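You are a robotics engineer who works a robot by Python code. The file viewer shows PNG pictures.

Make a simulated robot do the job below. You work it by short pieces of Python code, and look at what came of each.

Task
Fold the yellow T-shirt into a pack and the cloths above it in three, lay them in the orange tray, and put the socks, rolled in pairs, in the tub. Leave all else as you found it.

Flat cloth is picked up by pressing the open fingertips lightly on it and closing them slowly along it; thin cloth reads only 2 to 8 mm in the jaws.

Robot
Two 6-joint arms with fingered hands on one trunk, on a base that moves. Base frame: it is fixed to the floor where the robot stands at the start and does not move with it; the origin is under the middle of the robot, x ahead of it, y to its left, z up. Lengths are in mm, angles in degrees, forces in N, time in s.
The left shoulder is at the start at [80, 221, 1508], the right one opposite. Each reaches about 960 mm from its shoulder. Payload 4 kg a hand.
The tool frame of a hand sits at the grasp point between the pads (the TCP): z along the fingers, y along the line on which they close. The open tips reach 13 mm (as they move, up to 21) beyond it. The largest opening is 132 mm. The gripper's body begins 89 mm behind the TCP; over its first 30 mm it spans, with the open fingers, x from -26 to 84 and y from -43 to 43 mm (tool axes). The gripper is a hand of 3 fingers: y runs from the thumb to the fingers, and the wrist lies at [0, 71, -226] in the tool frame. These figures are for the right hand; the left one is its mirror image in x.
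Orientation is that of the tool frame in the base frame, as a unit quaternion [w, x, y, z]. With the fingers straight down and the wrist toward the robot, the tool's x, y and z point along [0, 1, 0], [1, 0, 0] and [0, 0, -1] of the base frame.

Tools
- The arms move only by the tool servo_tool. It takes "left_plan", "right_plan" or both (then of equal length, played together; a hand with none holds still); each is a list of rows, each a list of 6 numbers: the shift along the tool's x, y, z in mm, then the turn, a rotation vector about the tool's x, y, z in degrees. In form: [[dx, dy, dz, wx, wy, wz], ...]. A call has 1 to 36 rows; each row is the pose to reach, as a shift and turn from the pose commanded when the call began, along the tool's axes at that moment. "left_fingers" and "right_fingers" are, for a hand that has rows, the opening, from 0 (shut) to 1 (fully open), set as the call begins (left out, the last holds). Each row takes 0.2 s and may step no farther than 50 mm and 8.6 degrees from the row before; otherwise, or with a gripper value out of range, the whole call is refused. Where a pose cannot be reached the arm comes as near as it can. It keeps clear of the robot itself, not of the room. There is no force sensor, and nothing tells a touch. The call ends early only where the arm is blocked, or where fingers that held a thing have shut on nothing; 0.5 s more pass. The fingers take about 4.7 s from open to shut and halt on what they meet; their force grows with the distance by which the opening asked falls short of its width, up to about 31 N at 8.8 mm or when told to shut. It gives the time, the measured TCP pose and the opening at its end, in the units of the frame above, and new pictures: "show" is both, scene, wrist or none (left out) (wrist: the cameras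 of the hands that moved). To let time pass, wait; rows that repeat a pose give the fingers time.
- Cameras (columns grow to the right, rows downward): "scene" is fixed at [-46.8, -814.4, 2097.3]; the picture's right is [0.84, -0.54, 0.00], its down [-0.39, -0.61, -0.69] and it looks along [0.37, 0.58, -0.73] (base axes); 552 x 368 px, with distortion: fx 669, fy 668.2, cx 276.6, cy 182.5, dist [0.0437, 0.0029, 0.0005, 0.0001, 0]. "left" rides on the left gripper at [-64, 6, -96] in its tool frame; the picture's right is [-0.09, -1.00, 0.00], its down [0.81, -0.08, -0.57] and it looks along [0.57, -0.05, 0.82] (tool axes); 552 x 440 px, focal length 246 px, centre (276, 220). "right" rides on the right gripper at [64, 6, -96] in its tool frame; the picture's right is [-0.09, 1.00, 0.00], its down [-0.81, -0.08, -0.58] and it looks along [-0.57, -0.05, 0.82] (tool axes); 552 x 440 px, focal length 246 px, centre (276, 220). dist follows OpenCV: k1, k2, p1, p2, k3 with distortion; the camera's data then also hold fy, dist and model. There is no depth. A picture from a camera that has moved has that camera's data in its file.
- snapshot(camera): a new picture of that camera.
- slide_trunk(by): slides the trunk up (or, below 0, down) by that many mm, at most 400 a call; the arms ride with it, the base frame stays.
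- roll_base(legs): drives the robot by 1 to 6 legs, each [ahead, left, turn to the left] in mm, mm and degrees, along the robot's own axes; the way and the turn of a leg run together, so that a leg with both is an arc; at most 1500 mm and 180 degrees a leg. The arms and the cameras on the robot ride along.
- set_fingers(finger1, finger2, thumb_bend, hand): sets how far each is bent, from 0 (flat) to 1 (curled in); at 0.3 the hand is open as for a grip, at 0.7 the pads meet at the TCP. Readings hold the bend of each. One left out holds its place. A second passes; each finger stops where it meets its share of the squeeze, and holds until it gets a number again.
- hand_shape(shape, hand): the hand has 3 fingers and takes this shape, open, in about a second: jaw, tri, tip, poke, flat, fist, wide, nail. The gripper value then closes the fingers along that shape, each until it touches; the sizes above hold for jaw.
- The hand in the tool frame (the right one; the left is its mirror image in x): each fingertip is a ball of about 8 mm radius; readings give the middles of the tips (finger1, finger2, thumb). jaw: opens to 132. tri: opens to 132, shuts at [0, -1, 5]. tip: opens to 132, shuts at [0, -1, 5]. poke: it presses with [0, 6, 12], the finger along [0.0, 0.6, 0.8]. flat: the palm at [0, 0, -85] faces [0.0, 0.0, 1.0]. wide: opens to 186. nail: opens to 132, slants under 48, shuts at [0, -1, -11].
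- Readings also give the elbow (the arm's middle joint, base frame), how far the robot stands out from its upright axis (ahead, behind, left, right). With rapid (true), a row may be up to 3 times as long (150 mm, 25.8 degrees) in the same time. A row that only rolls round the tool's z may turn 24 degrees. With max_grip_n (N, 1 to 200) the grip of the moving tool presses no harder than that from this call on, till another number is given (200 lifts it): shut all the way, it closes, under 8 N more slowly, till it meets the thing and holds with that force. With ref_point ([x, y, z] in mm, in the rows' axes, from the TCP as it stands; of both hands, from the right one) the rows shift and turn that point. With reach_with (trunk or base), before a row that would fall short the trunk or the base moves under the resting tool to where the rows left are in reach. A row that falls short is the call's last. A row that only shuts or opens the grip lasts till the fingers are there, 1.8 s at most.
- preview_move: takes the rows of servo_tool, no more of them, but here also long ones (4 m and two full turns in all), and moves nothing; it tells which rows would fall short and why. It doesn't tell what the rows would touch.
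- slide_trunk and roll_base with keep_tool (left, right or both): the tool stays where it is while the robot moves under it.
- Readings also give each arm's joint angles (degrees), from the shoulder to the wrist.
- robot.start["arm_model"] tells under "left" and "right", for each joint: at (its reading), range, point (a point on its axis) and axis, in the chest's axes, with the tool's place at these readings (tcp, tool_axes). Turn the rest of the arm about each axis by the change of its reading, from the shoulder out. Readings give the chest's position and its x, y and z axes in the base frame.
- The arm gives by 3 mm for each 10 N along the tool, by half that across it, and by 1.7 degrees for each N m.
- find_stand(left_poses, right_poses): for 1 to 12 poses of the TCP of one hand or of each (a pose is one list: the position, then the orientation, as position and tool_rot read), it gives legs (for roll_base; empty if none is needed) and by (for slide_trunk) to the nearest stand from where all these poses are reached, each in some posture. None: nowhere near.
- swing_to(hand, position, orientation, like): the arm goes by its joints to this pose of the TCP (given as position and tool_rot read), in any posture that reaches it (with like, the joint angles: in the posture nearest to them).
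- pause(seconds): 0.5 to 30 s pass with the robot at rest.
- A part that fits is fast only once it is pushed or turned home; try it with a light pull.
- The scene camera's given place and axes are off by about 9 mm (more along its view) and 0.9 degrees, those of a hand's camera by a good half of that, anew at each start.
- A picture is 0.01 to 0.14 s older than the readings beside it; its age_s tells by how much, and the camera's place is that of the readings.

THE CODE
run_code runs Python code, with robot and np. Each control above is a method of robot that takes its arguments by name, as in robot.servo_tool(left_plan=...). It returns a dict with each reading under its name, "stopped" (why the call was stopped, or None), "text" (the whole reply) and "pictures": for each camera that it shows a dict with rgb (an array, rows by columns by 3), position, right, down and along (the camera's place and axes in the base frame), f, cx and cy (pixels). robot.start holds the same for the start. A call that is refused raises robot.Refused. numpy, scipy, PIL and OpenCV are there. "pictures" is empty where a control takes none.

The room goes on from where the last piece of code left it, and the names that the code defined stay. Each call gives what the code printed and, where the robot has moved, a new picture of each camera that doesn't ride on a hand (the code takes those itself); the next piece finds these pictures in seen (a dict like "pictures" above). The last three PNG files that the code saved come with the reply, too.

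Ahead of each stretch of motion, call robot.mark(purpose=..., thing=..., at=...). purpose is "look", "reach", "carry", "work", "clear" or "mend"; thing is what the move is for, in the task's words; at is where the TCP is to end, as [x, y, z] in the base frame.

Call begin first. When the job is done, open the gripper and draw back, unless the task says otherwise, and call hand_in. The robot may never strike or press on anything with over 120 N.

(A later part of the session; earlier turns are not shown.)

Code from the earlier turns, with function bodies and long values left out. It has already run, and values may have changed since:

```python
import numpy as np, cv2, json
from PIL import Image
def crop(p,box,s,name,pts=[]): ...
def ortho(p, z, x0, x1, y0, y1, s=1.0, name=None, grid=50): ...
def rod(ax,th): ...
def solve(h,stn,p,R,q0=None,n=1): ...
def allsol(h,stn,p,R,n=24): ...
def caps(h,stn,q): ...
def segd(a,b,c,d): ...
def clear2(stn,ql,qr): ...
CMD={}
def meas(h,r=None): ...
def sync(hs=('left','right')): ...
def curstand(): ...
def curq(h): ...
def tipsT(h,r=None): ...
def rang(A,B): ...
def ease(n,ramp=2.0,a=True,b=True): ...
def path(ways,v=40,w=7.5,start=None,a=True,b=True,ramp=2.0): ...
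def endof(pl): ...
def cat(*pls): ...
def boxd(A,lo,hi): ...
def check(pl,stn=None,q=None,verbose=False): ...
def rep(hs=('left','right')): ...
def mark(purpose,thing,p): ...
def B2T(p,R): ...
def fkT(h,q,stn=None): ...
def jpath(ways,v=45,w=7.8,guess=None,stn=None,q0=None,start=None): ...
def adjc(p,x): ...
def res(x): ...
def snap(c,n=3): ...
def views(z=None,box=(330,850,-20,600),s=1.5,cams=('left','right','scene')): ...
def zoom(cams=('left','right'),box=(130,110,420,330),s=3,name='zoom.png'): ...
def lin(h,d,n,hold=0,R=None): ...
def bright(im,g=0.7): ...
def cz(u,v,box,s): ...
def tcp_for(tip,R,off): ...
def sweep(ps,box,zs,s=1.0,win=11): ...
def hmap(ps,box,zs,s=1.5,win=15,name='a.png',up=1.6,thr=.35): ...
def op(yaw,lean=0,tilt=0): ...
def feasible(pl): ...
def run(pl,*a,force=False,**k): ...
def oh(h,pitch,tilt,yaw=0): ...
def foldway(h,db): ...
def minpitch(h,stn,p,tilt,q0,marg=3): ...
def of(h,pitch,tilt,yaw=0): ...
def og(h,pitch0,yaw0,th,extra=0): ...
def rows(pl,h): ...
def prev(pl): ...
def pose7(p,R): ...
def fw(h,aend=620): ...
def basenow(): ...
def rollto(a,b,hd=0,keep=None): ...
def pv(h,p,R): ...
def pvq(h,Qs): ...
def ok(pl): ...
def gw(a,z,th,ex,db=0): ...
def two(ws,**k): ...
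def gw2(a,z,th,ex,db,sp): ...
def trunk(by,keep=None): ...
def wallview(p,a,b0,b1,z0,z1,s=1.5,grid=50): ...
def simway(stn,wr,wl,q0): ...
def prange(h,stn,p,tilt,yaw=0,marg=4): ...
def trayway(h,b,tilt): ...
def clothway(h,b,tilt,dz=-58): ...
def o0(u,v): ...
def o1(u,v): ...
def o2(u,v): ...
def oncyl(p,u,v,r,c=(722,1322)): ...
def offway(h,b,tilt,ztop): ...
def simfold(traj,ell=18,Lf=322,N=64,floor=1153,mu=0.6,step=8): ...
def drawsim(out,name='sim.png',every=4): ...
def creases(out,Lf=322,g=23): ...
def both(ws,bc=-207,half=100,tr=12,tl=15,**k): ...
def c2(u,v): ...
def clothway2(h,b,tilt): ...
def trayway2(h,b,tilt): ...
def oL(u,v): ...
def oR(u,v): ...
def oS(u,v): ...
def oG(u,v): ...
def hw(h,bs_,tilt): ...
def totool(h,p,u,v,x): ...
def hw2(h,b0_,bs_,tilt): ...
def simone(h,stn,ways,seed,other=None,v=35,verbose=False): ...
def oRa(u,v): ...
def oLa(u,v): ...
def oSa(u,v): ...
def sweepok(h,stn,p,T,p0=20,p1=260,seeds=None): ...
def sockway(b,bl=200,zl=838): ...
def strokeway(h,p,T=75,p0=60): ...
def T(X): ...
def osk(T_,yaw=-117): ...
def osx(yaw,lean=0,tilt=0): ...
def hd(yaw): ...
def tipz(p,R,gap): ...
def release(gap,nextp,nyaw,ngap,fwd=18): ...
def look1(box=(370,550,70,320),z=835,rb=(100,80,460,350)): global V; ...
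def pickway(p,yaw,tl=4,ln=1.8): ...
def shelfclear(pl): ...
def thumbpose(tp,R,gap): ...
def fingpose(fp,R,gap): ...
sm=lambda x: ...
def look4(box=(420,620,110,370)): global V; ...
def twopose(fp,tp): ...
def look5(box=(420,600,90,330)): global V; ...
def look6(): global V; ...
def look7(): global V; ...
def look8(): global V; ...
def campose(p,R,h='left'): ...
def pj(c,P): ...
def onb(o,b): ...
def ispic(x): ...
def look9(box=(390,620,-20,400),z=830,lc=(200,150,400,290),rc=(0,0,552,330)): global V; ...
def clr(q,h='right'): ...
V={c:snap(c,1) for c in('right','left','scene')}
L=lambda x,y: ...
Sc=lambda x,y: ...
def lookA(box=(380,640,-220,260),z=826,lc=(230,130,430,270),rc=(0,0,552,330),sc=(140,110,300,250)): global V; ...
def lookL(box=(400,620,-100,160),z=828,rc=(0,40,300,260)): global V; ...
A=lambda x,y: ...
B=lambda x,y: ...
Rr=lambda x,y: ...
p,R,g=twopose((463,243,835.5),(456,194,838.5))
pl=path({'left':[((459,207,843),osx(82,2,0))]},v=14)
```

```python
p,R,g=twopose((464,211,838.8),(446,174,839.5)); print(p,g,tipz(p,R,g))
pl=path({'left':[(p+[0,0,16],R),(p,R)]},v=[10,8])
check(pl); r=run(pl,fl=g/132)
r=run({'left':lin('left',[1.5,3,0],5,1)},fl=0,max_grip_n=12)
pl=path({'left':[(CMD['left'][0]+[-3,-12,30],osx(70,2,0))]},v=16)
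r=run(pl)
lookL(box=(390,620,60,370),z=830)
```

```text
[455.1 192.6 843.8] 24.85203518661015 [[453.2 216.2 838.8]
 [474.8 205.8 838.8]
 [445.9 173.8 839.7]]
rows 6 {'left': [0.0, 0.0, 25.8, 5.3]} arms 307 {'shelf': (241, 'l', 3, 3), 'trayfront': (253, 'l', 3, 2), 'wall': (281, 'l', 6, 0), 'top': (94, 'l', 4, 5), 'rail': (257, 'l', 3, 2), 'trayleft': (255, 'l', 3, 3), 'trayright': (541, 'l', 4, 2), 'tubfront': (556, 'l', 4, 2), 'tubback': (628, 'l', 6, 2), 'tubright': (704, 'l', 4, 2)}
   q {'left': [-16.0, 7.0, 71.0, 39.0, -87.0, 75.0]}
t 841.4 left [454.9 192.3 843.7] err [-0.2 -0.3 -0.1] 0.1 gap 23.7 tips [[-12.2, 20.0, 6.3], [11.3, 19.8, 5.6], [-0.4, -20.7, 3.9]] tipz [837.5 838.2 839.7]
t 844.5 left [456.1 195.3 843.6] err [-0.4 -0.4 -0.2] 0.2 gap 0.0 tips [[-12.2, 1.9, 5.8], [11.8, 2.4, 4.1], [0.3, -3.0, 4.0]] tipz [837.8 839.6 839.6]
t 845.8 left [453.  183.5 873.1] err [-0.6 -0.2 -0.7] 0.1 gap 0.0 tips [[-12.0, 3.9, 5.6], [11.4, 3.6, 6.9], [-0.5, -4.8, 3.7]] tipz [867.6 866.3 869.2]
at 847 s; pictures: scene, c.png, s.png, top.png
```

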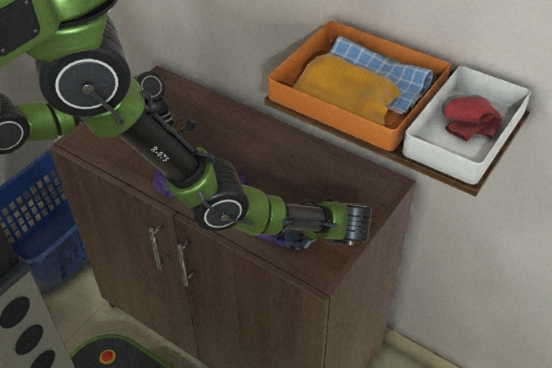

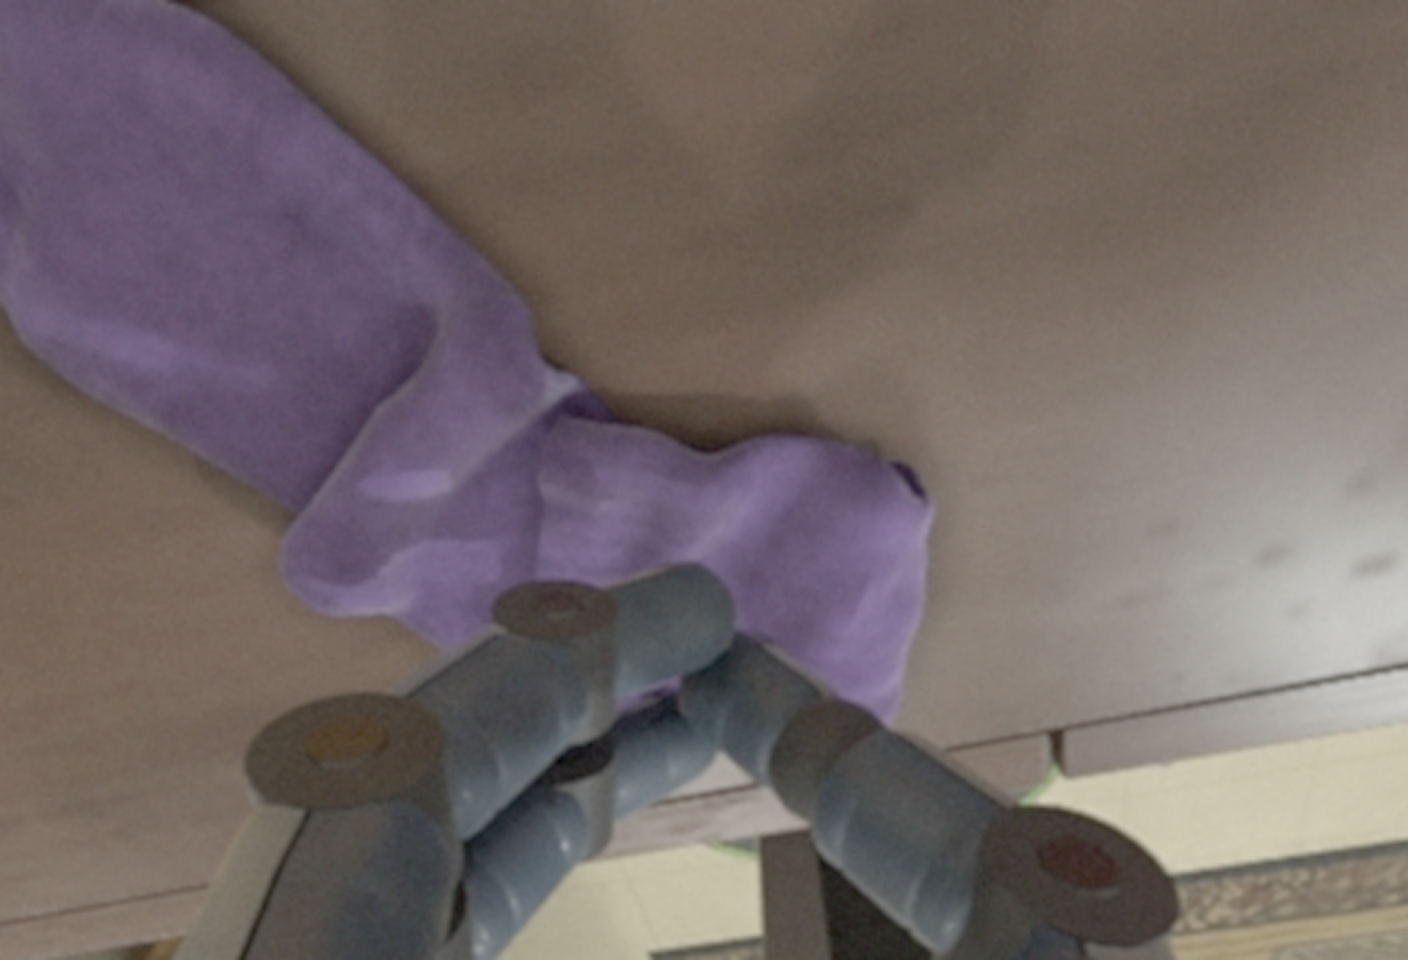

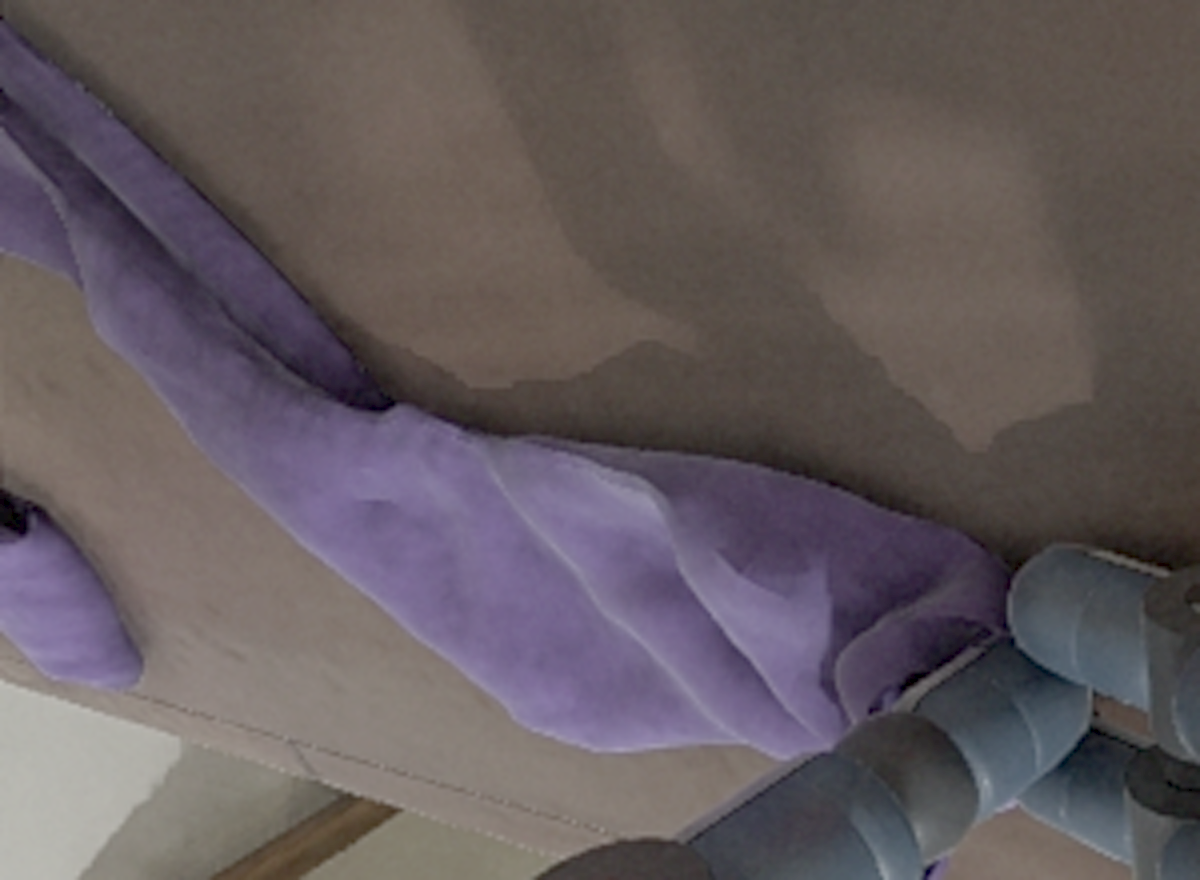

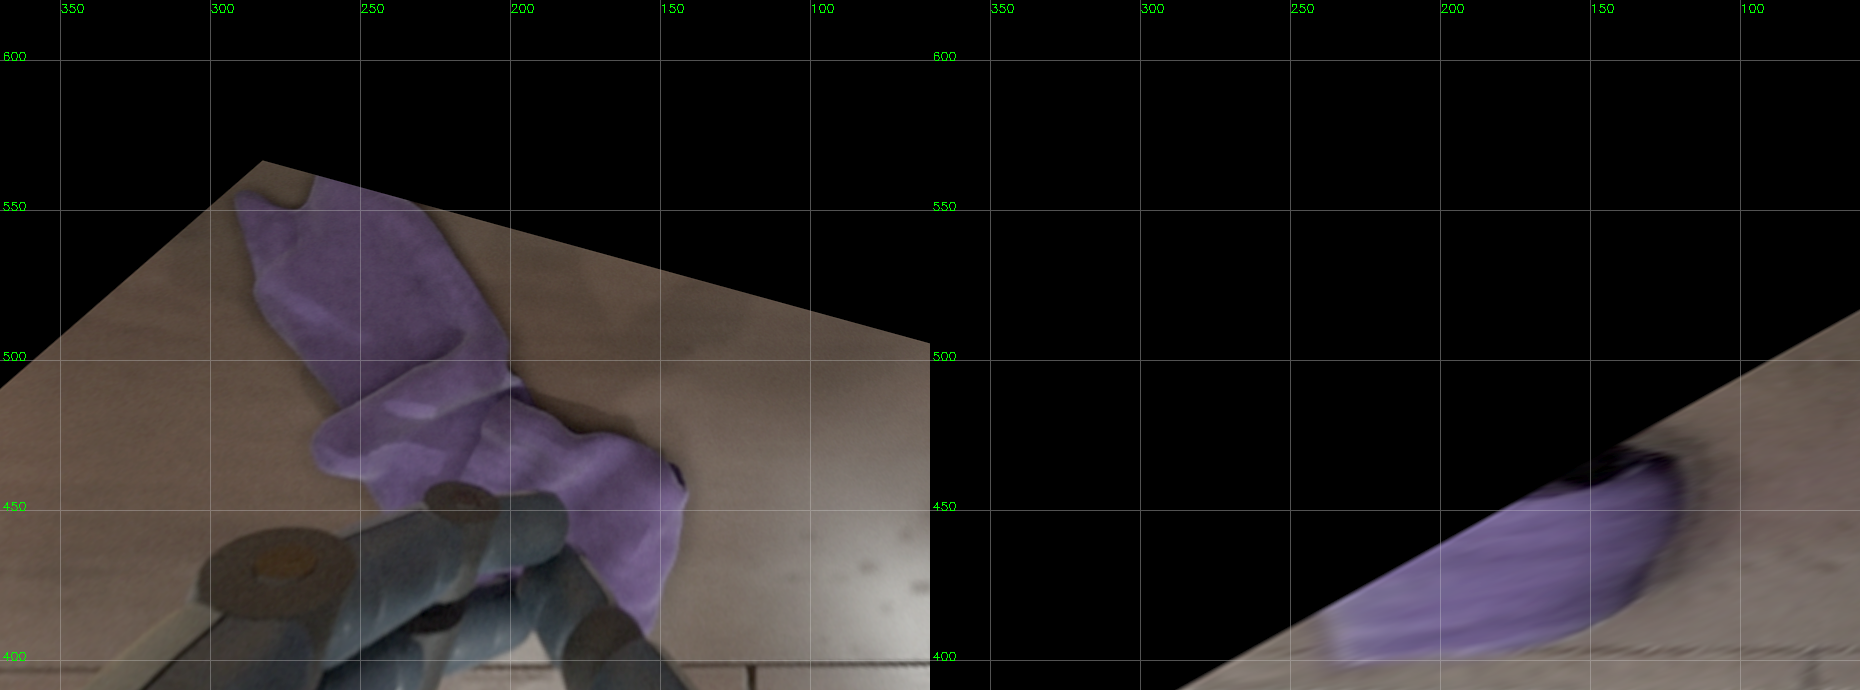

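```python
p,R,g=twopose((463.5,209,835.6),(446,172,836.0)); print(p,g,tipz(p,R,g))
pl=path({'left':[(p+[0,0,28],R)]},v=10); pl={'left':pl['left']+[pl['left'][-1]]}
r=run(pl,fl=g/132)
pl=path({'left':[(p,R)]},v=9); r=run(pl)
r=run({'left':lin('left',[1,2,0],5,1)},fl=0,max_grip_n=12)
pl=path({'left':[(CMD['left'][0]+[-3,-12,30],osx(70,2,0))]},v=16)
r=run(pl)
lookL(box=(390,620,60,370),z=830)
```

```text
[454.8 190.6 840.4] 24.6317725001007 [[452.7 214.1 835.6]
 [474.3 203.9 835.6]
 [445.9 171.8 836.2]]
t 849.8 left [455.  190.  868.6] err [ 0.2 -0.6  0.2] 0.3 gap 24.6 tips [[-11.8, 20.0, 5.3], [12.1, 20.5, 4.6], [0.2, -21.2, 3.5]] tipz [863.6 864.3 864.8]
t 851.3 left [455.1 190.5 840.6] err [ 0.3 -0.1  0.2] 0.3 gap 24.6 tips [[-11.8, 20.0, 5.3], [12.1, 20.5, 4.6], [0.2, -21.2, 3.5]] tipz [835.6 836.3 836.8]
t 854.1 left [455.3 192.5 840.3] err [-0.5 -0.1 -0.1] 0.3 gap 0.0 tips [[-12.1, 5.9, 6.0], [11.7, 4.5, 6.6], [0.6, -4.9, 6.1]] tipz [834.4 833.7 834.1]
t 855.4 left [452.7 180.6 870.2] err [-0.1  0.  -0.2] 0.1 gap 0.0 tips [[-12.1, 5.9, 6.0], [11.7, 4.5, 6.6], [0.6, -4.9, 6.1]] tipz [864.4 863.8 863.9]
at 855 s; pictures: scene, c.png, s.png, top.png
```

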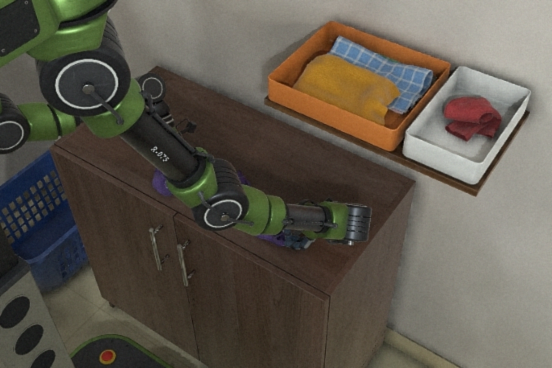

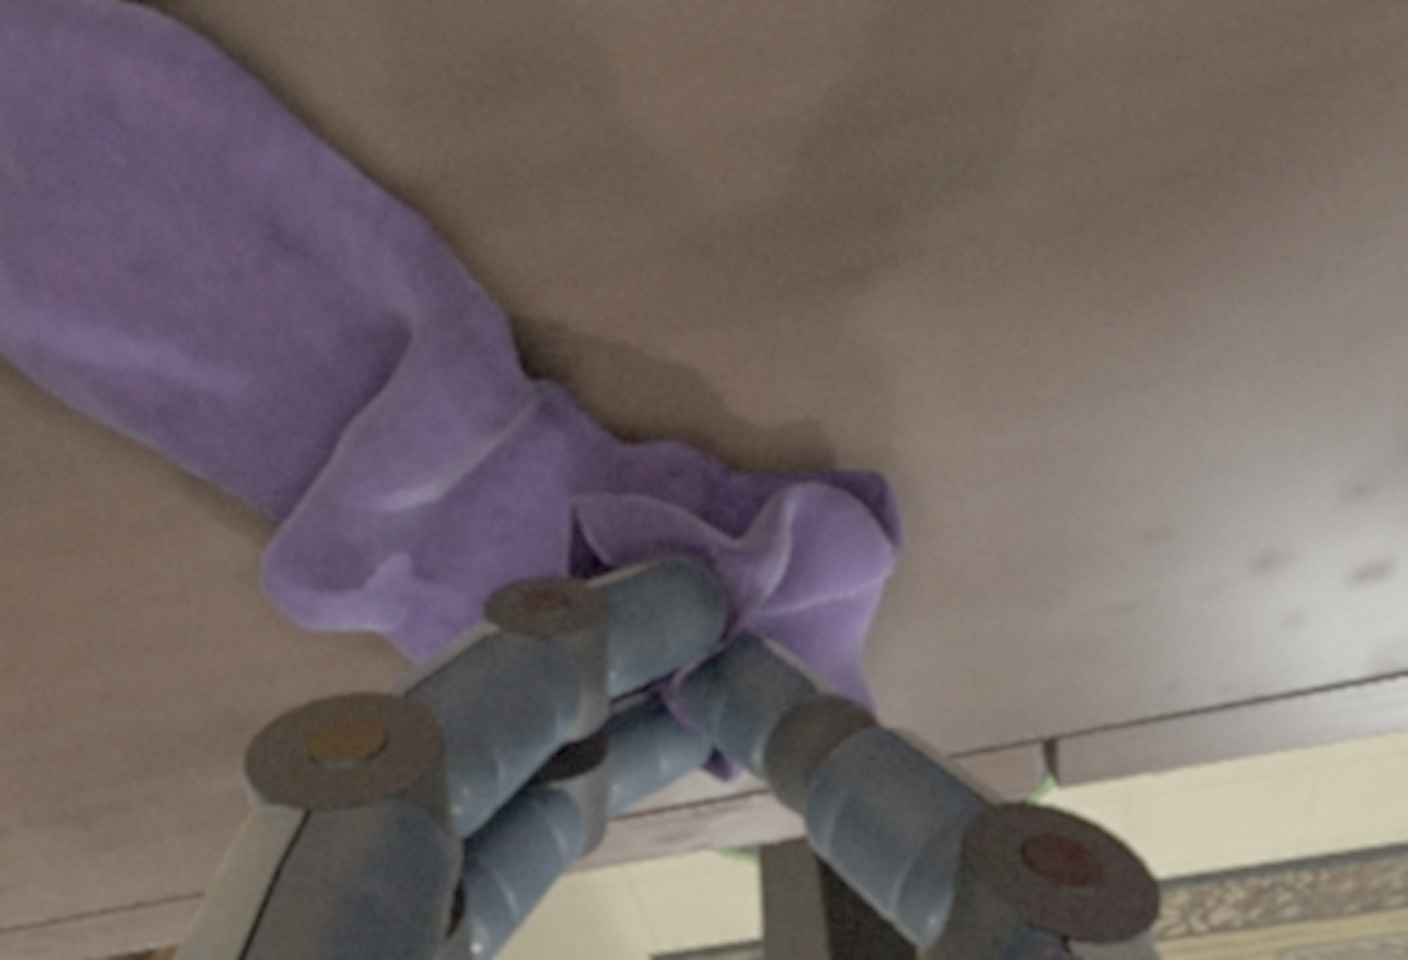

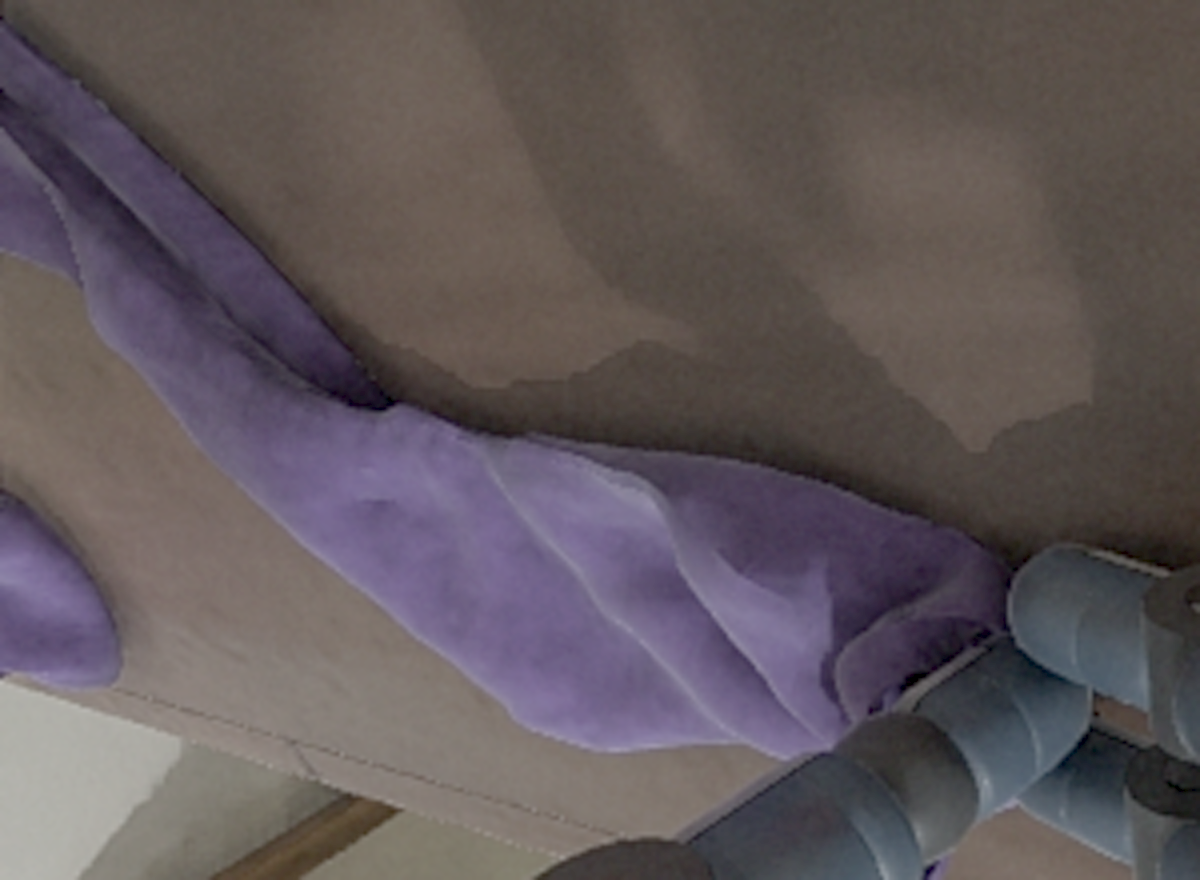

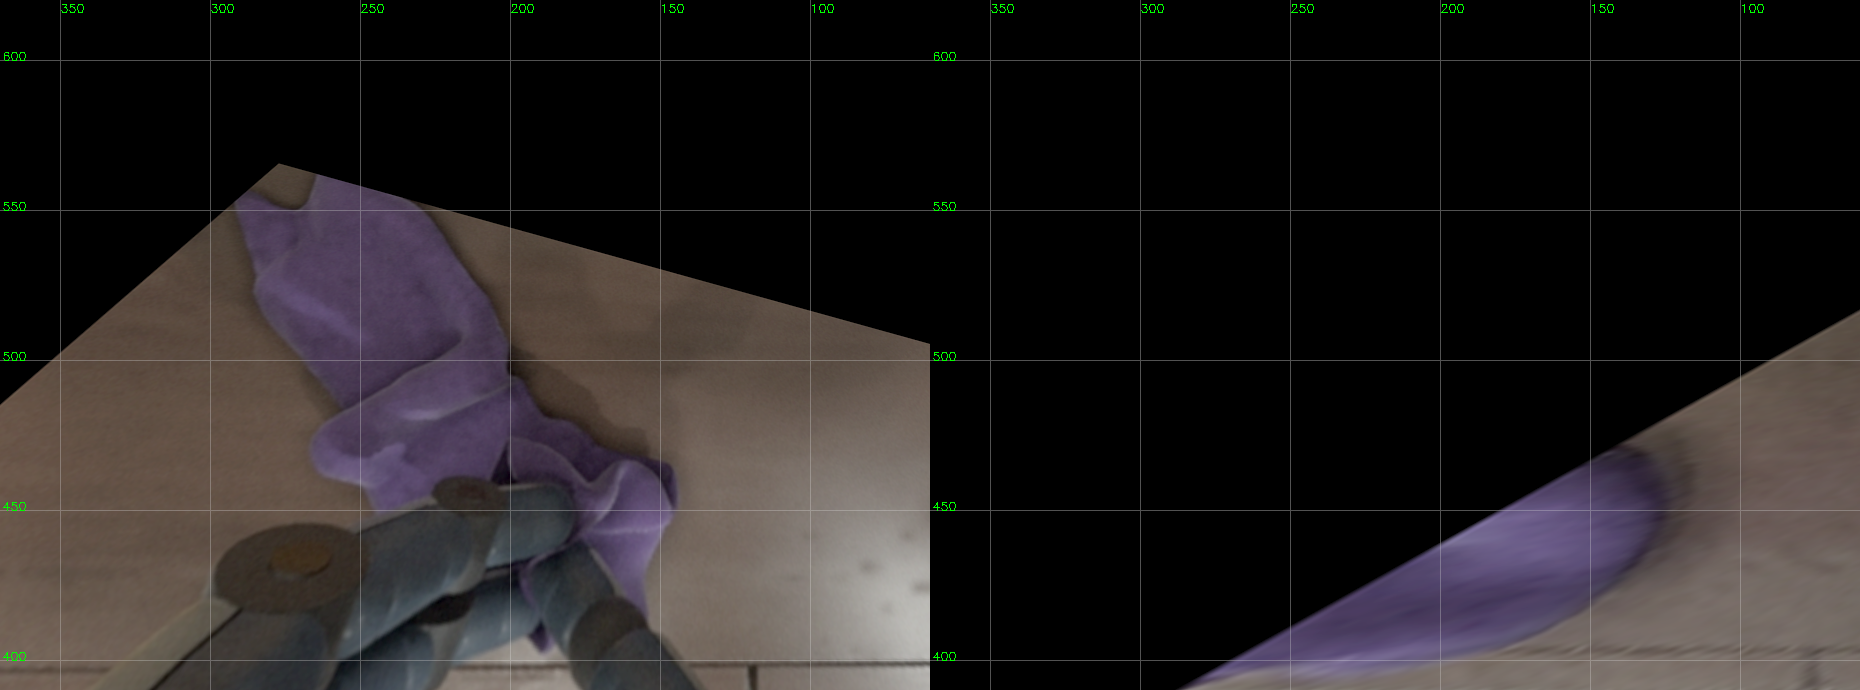

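```python
mark('mend','purple socks',(460,42,838))
pl=path({'left':[((451,150,912),osx(78,4,0)),((455,90,895),osx(86,10,0)),((460,42,838),osx(92,16,0))]},v=22)
check(pl)
if ok(pl): r=run(pl)
lookL(box=(390,620,-20,330),z=828)
Image.fromarray(bright(V['left']['rgb'][:330],.55)).resize((1518,908),Image.LANCZOS).save('c.png')
```

```text
rows 10 {'left': [0.0, 0.0, 29.0, 8.2]} arms 135 {'shelf': (82, 'l', 3, 9), 'trayfront': (99, 'l', 3, 9), 'wall': (279, 'l', 6, 9), 'top': (84, 'l', 4, 9), 'rail': (246, 'l', 3, 2), 'trayleft': (103, 'l', 3, 9), 'trayright': (358, 'l', 3, 9), 'tubfront': (374, 'l', 3, 9), 'tubback': (500, 'l', 3, 9), 'tubright': (523, 'l', 3, 9)}
   q {'left': [-41.0, 22.0, 51.0, 21.0, -58.0, 124.0]}
t 858.0 left [459.7  41.6 837.8] err [-0.3 -0.4 -0.2] 0.2 gap 0.0 tips [[-12.1, 5.9, 6.0], [11.7, 4.5, 6.6], [-0.4, -4.8, 5.6]] tipz [833.7 832.7 831.1]
at 858 s; pictures: scene, s.png, c.png
```

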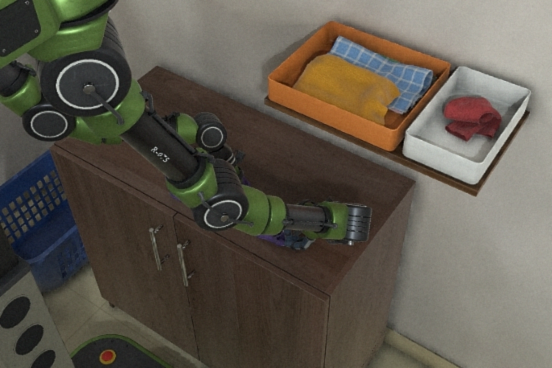

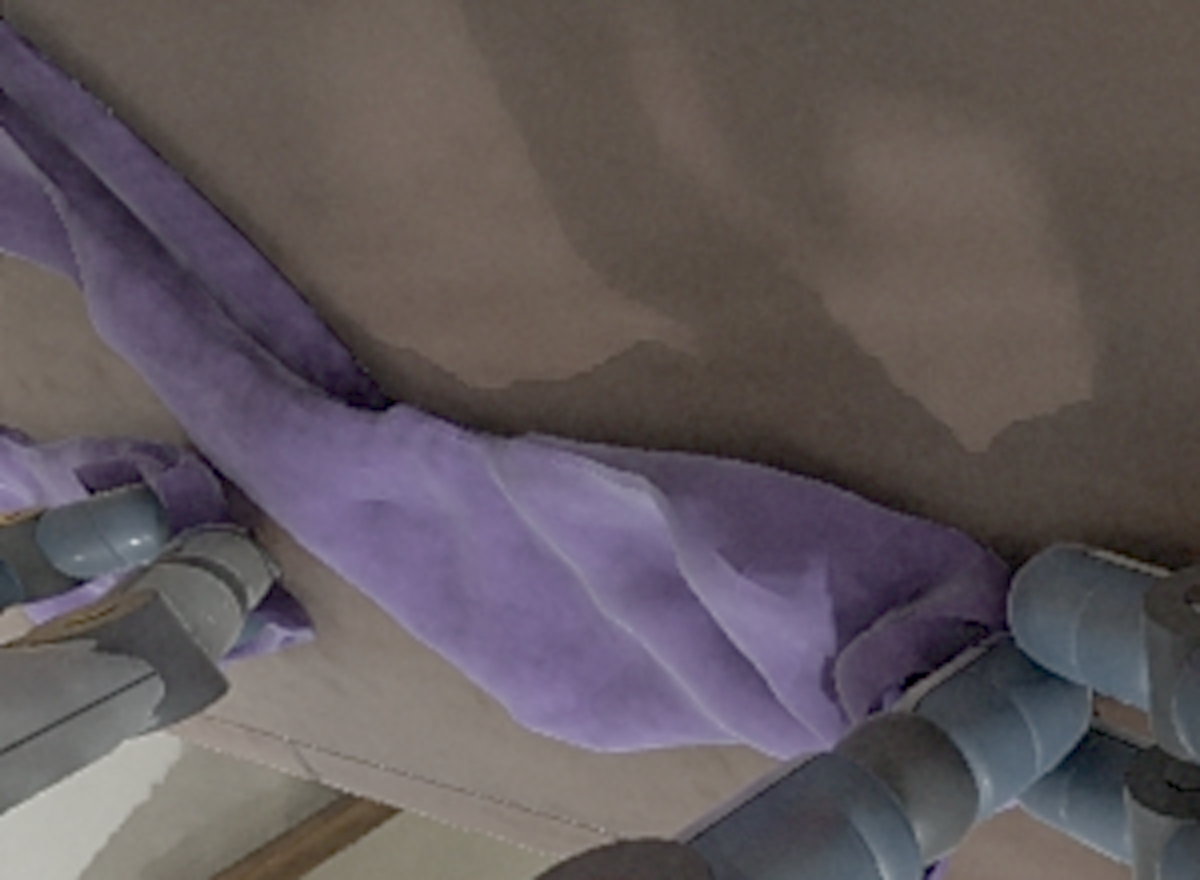

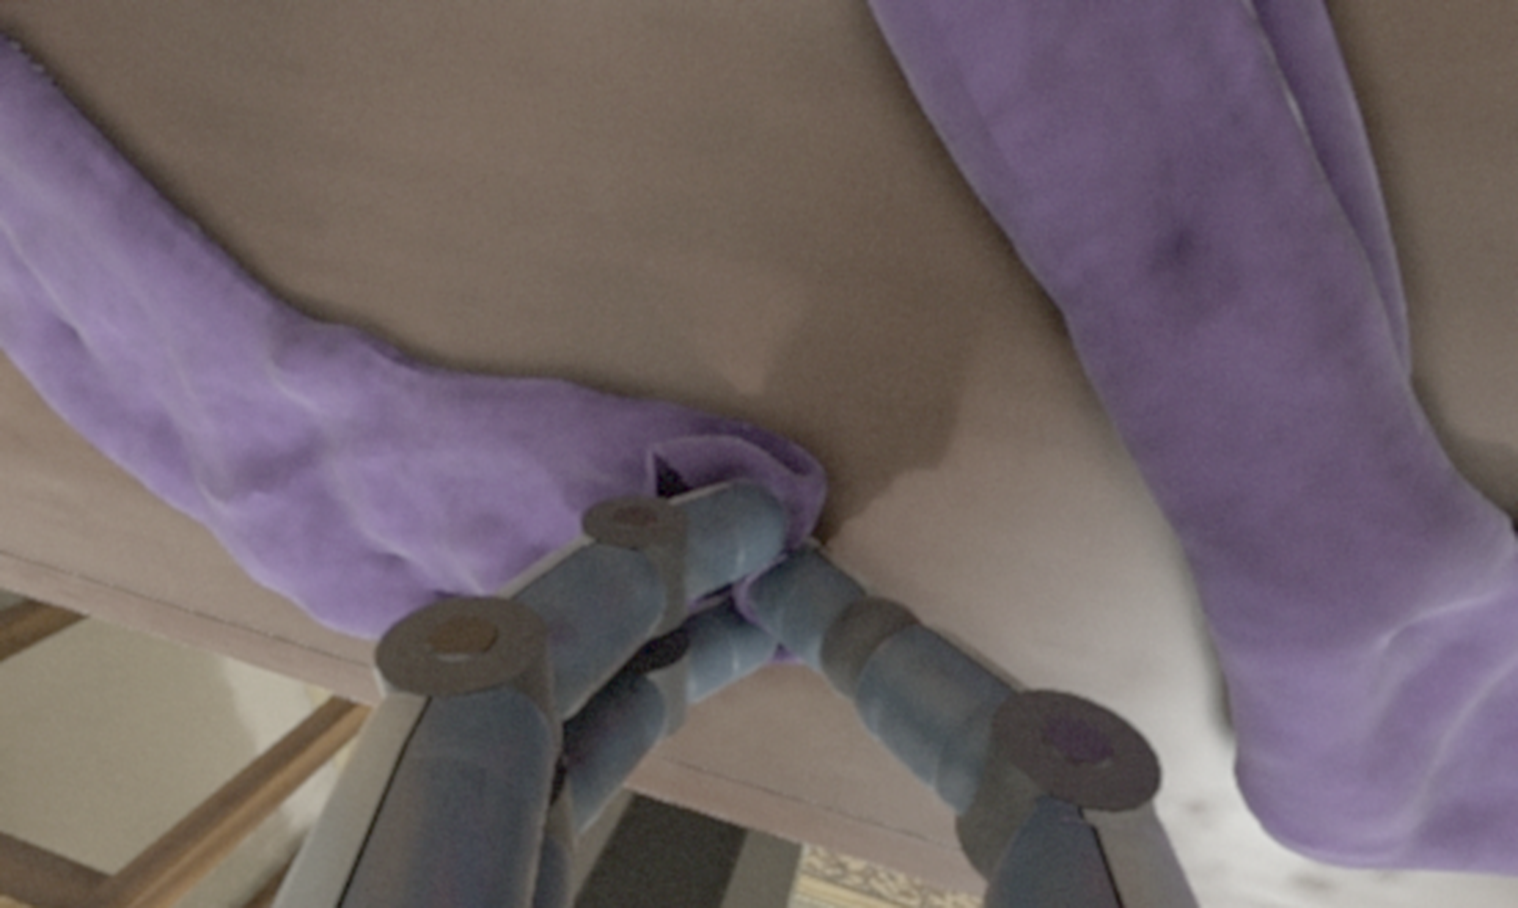

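```python
pL=np.array([625,425,985.]); RL=osx(66,-36,-12)
c=campose(pL,RL); print(c['position'],pj(c,[[550,300,825],[450,190,825],[460,40,825],[500,330,950]]).round().tolist())
mark('clear','purple socks',pL)
r=run({'left':lin('left',[0,-6,2],4,0)},fl=32/132,max_grip_n=200)
pl=path({'left':[((461,32,872),osx(92,12,0)),((490,110,935),osx(86,-4,0)),((560,290,975),osx(74,-24,-6)),(pL,RL)]},v=[16,34,44,40],w=8)
check(pl)
if ok(pl): r=run(pl)
V={c:snap(c,3) for c in('right','left','scene')}
Image.fromarray(bright(V['left']['rgb'][:330],.55)).resize((1518,908),Image.LANCZOS).save('c.png')
Image.fromarray(bright(np.vstack([ortho(V[c],824,380,620,-120,360,2.6) for c in('left','scene')]))).save('top.png')
```

```text
[ 691.6  469.7 1068.2] [[290.0, 168.0], [350.0, 192.0], [401.0, 150.0], [357.0, 251.0]]
t 859.2 left [460.   35.8 840.6] err [ 0.  -0.2  0.6] 0.1 gap 34.6 tips [[-11.8, 24.4, 5.0], [11.7, 24.4, 5.3], [-0.4, -25.3, 3.0]] tipz [842.5 842.2 830.7]
rows 15 {'left': [25.1, 2.1, 0.0, 31.6]} arms 132 {'shelf': (76, 'l', 3, 1), 'trayfront': (90, 'l', 3, 1), 'wall': (127, 'l', 3, 13), 'top': (91, 'l', 4, 0), 'rail': (114, 'l', 3, 14), 'trayleft': (95, 'l', 3, 1), 'trayright': (351, 'l', 3, 0), 'tubfront': (367, 'l', 3, 0), 'tubback': (495, 'l', 3, 0), 'tubright': (517, 'l', 3, 0)}
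   q {'left': [23.0, 55.0, 2.0, 55.0, -110.0, 34.0]}
PREVIEW left hand would fall short: row 14, 15 (row 14: the arm is stretched; short by 15.0 mm and 1.0 degrees; the last pose is in reach with the trunk moved by -50.0 mm; with reach_with the robot looks for a place from which the rows are in reach)
left fingertips at the last pose, as now bent (base frame): [[417.0, 657.0, 970.0], [393.0, 654.0, 966.0], [404.0, 617.0, 998.0]]
at 859 s; pictures: scene, c.png, top.png
```

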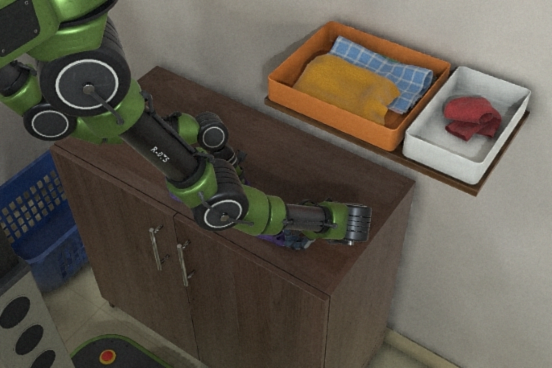

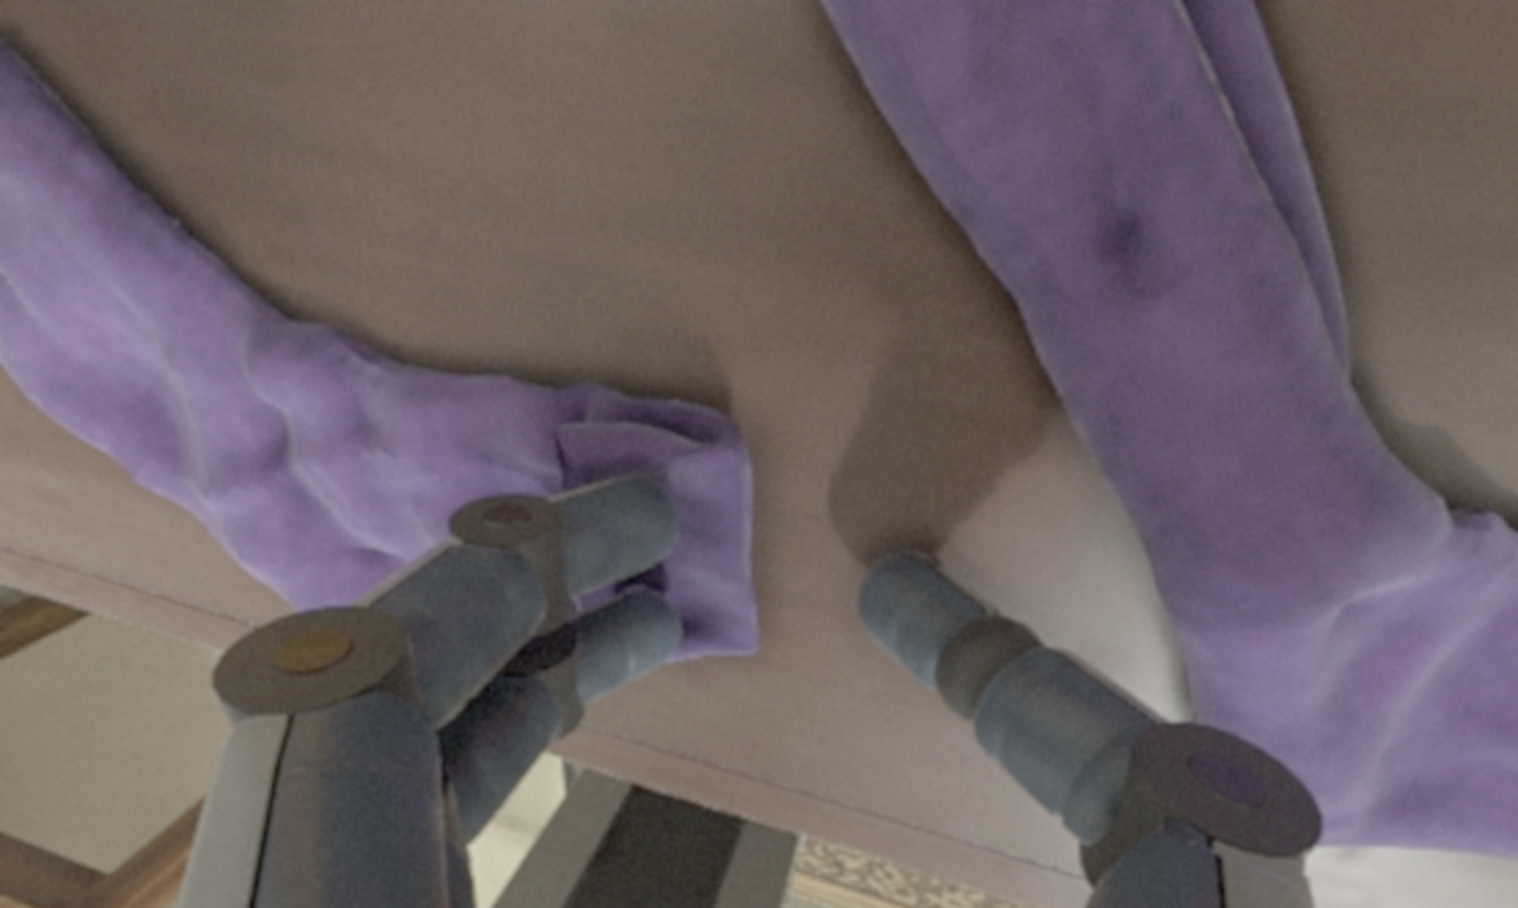

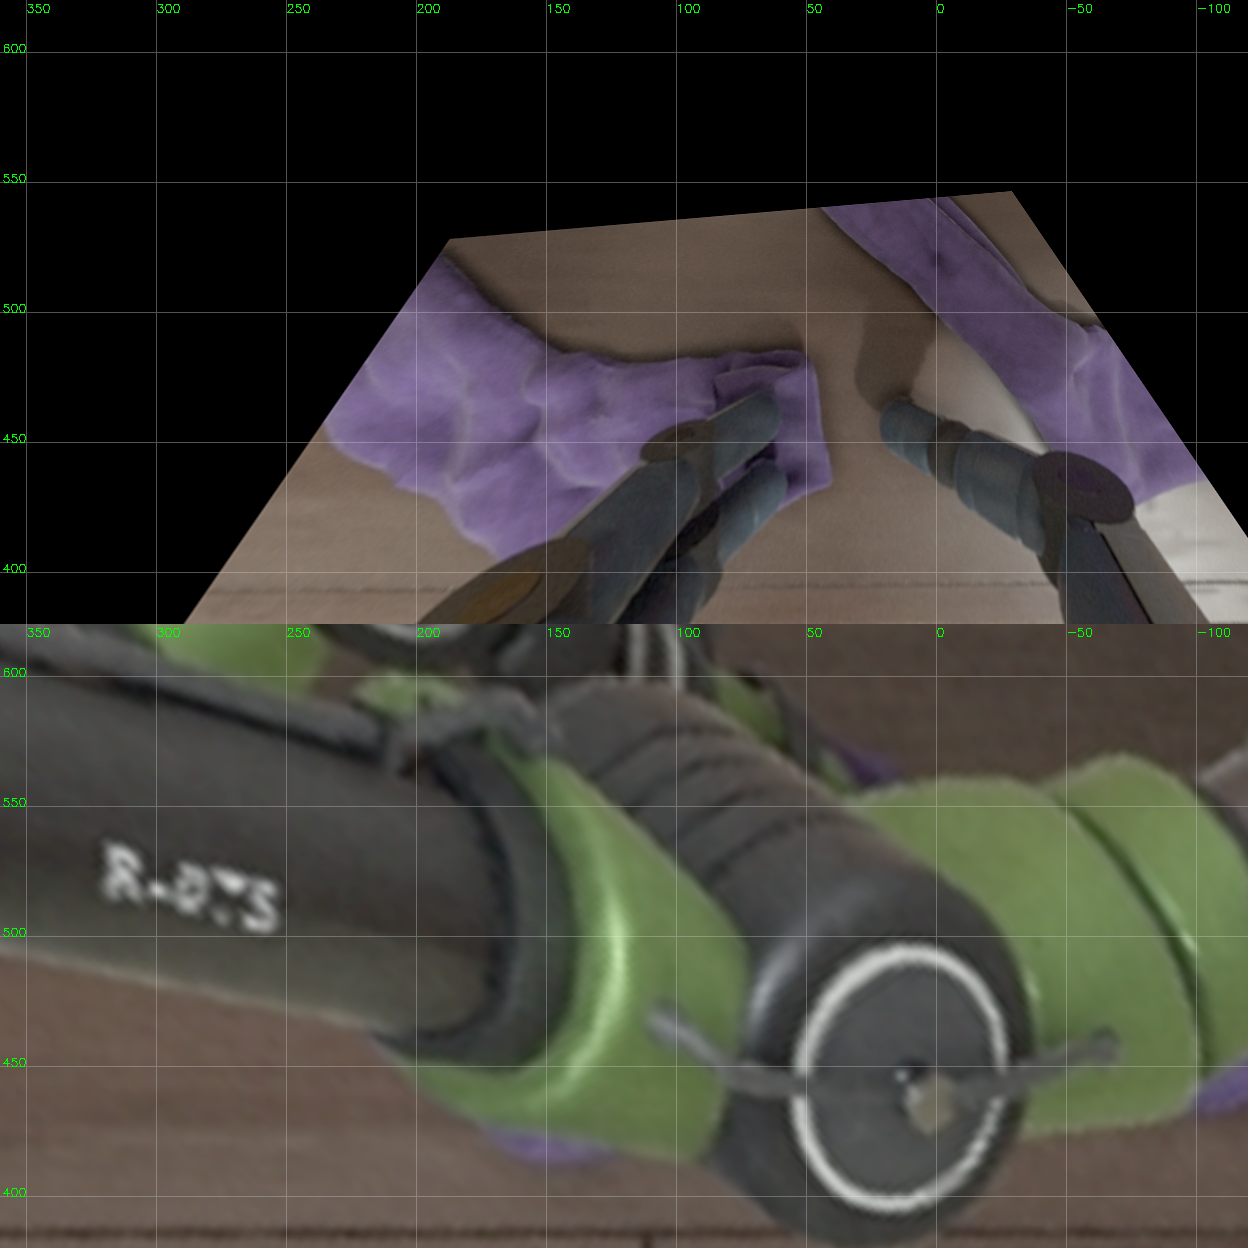

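```python
pl=path({'left':[((461,42,862),osx(92,10,0)),((461,70,878),osx(92,0,0))]},v=16)
check(pl); r=run(pl)
VL0=V['left']
V={c:snap(c,3) for c in('right','left','scene')}
Image.fromarray(bright(V['left']['rgb'][:330],.55)).resize((1518,908),Image.LANCZOS).save('c.png')
Image.fromarray(bright(crop(V['right'],(0,120,140,240),8,'s.png'),.55)).save('s.png')
Image.fromarray(bright(ortho(V['left'],824,380,560,0,320,4))).save('top.png')
```

```text
rows 5 {'left': [0.0, 0.0, 47.8, 6.9]} arms 137 {'shelf': (80, 'l', 3, 0), 'trayfront': (96, 'l', 3, 0), 'wall': (279, 'l', 6, 2), 'top': (93, 'l', 4, 0), 'rail': (271, 'l', 3, 4), 'trayleft': (100, 'l', 3, 0), 'trayright': (358, 'l', 3, 0), 'tubfront': (373, 'l', 3, 0), 'tubback': (500, 'l', 3, 0), 'tubright': (524, 'l', 3, 0)}
   q {'left': [-32.0, 9.0, 74.0, 37.0, -64.0, 113.0]}
t 860.7 left [460.8  69.8 878.4] err [-0.2 -0.2  0.4] 0.2 gap 32.6 tips [[-11.8, 24.4, 5.0], [11.7, 24.4, 5.3], [-0.2, -24.9, 4.2]] tipz [873.4 873.1 874.2]
at 861 s; pictures: scene, c.png, s.png, top.png
```

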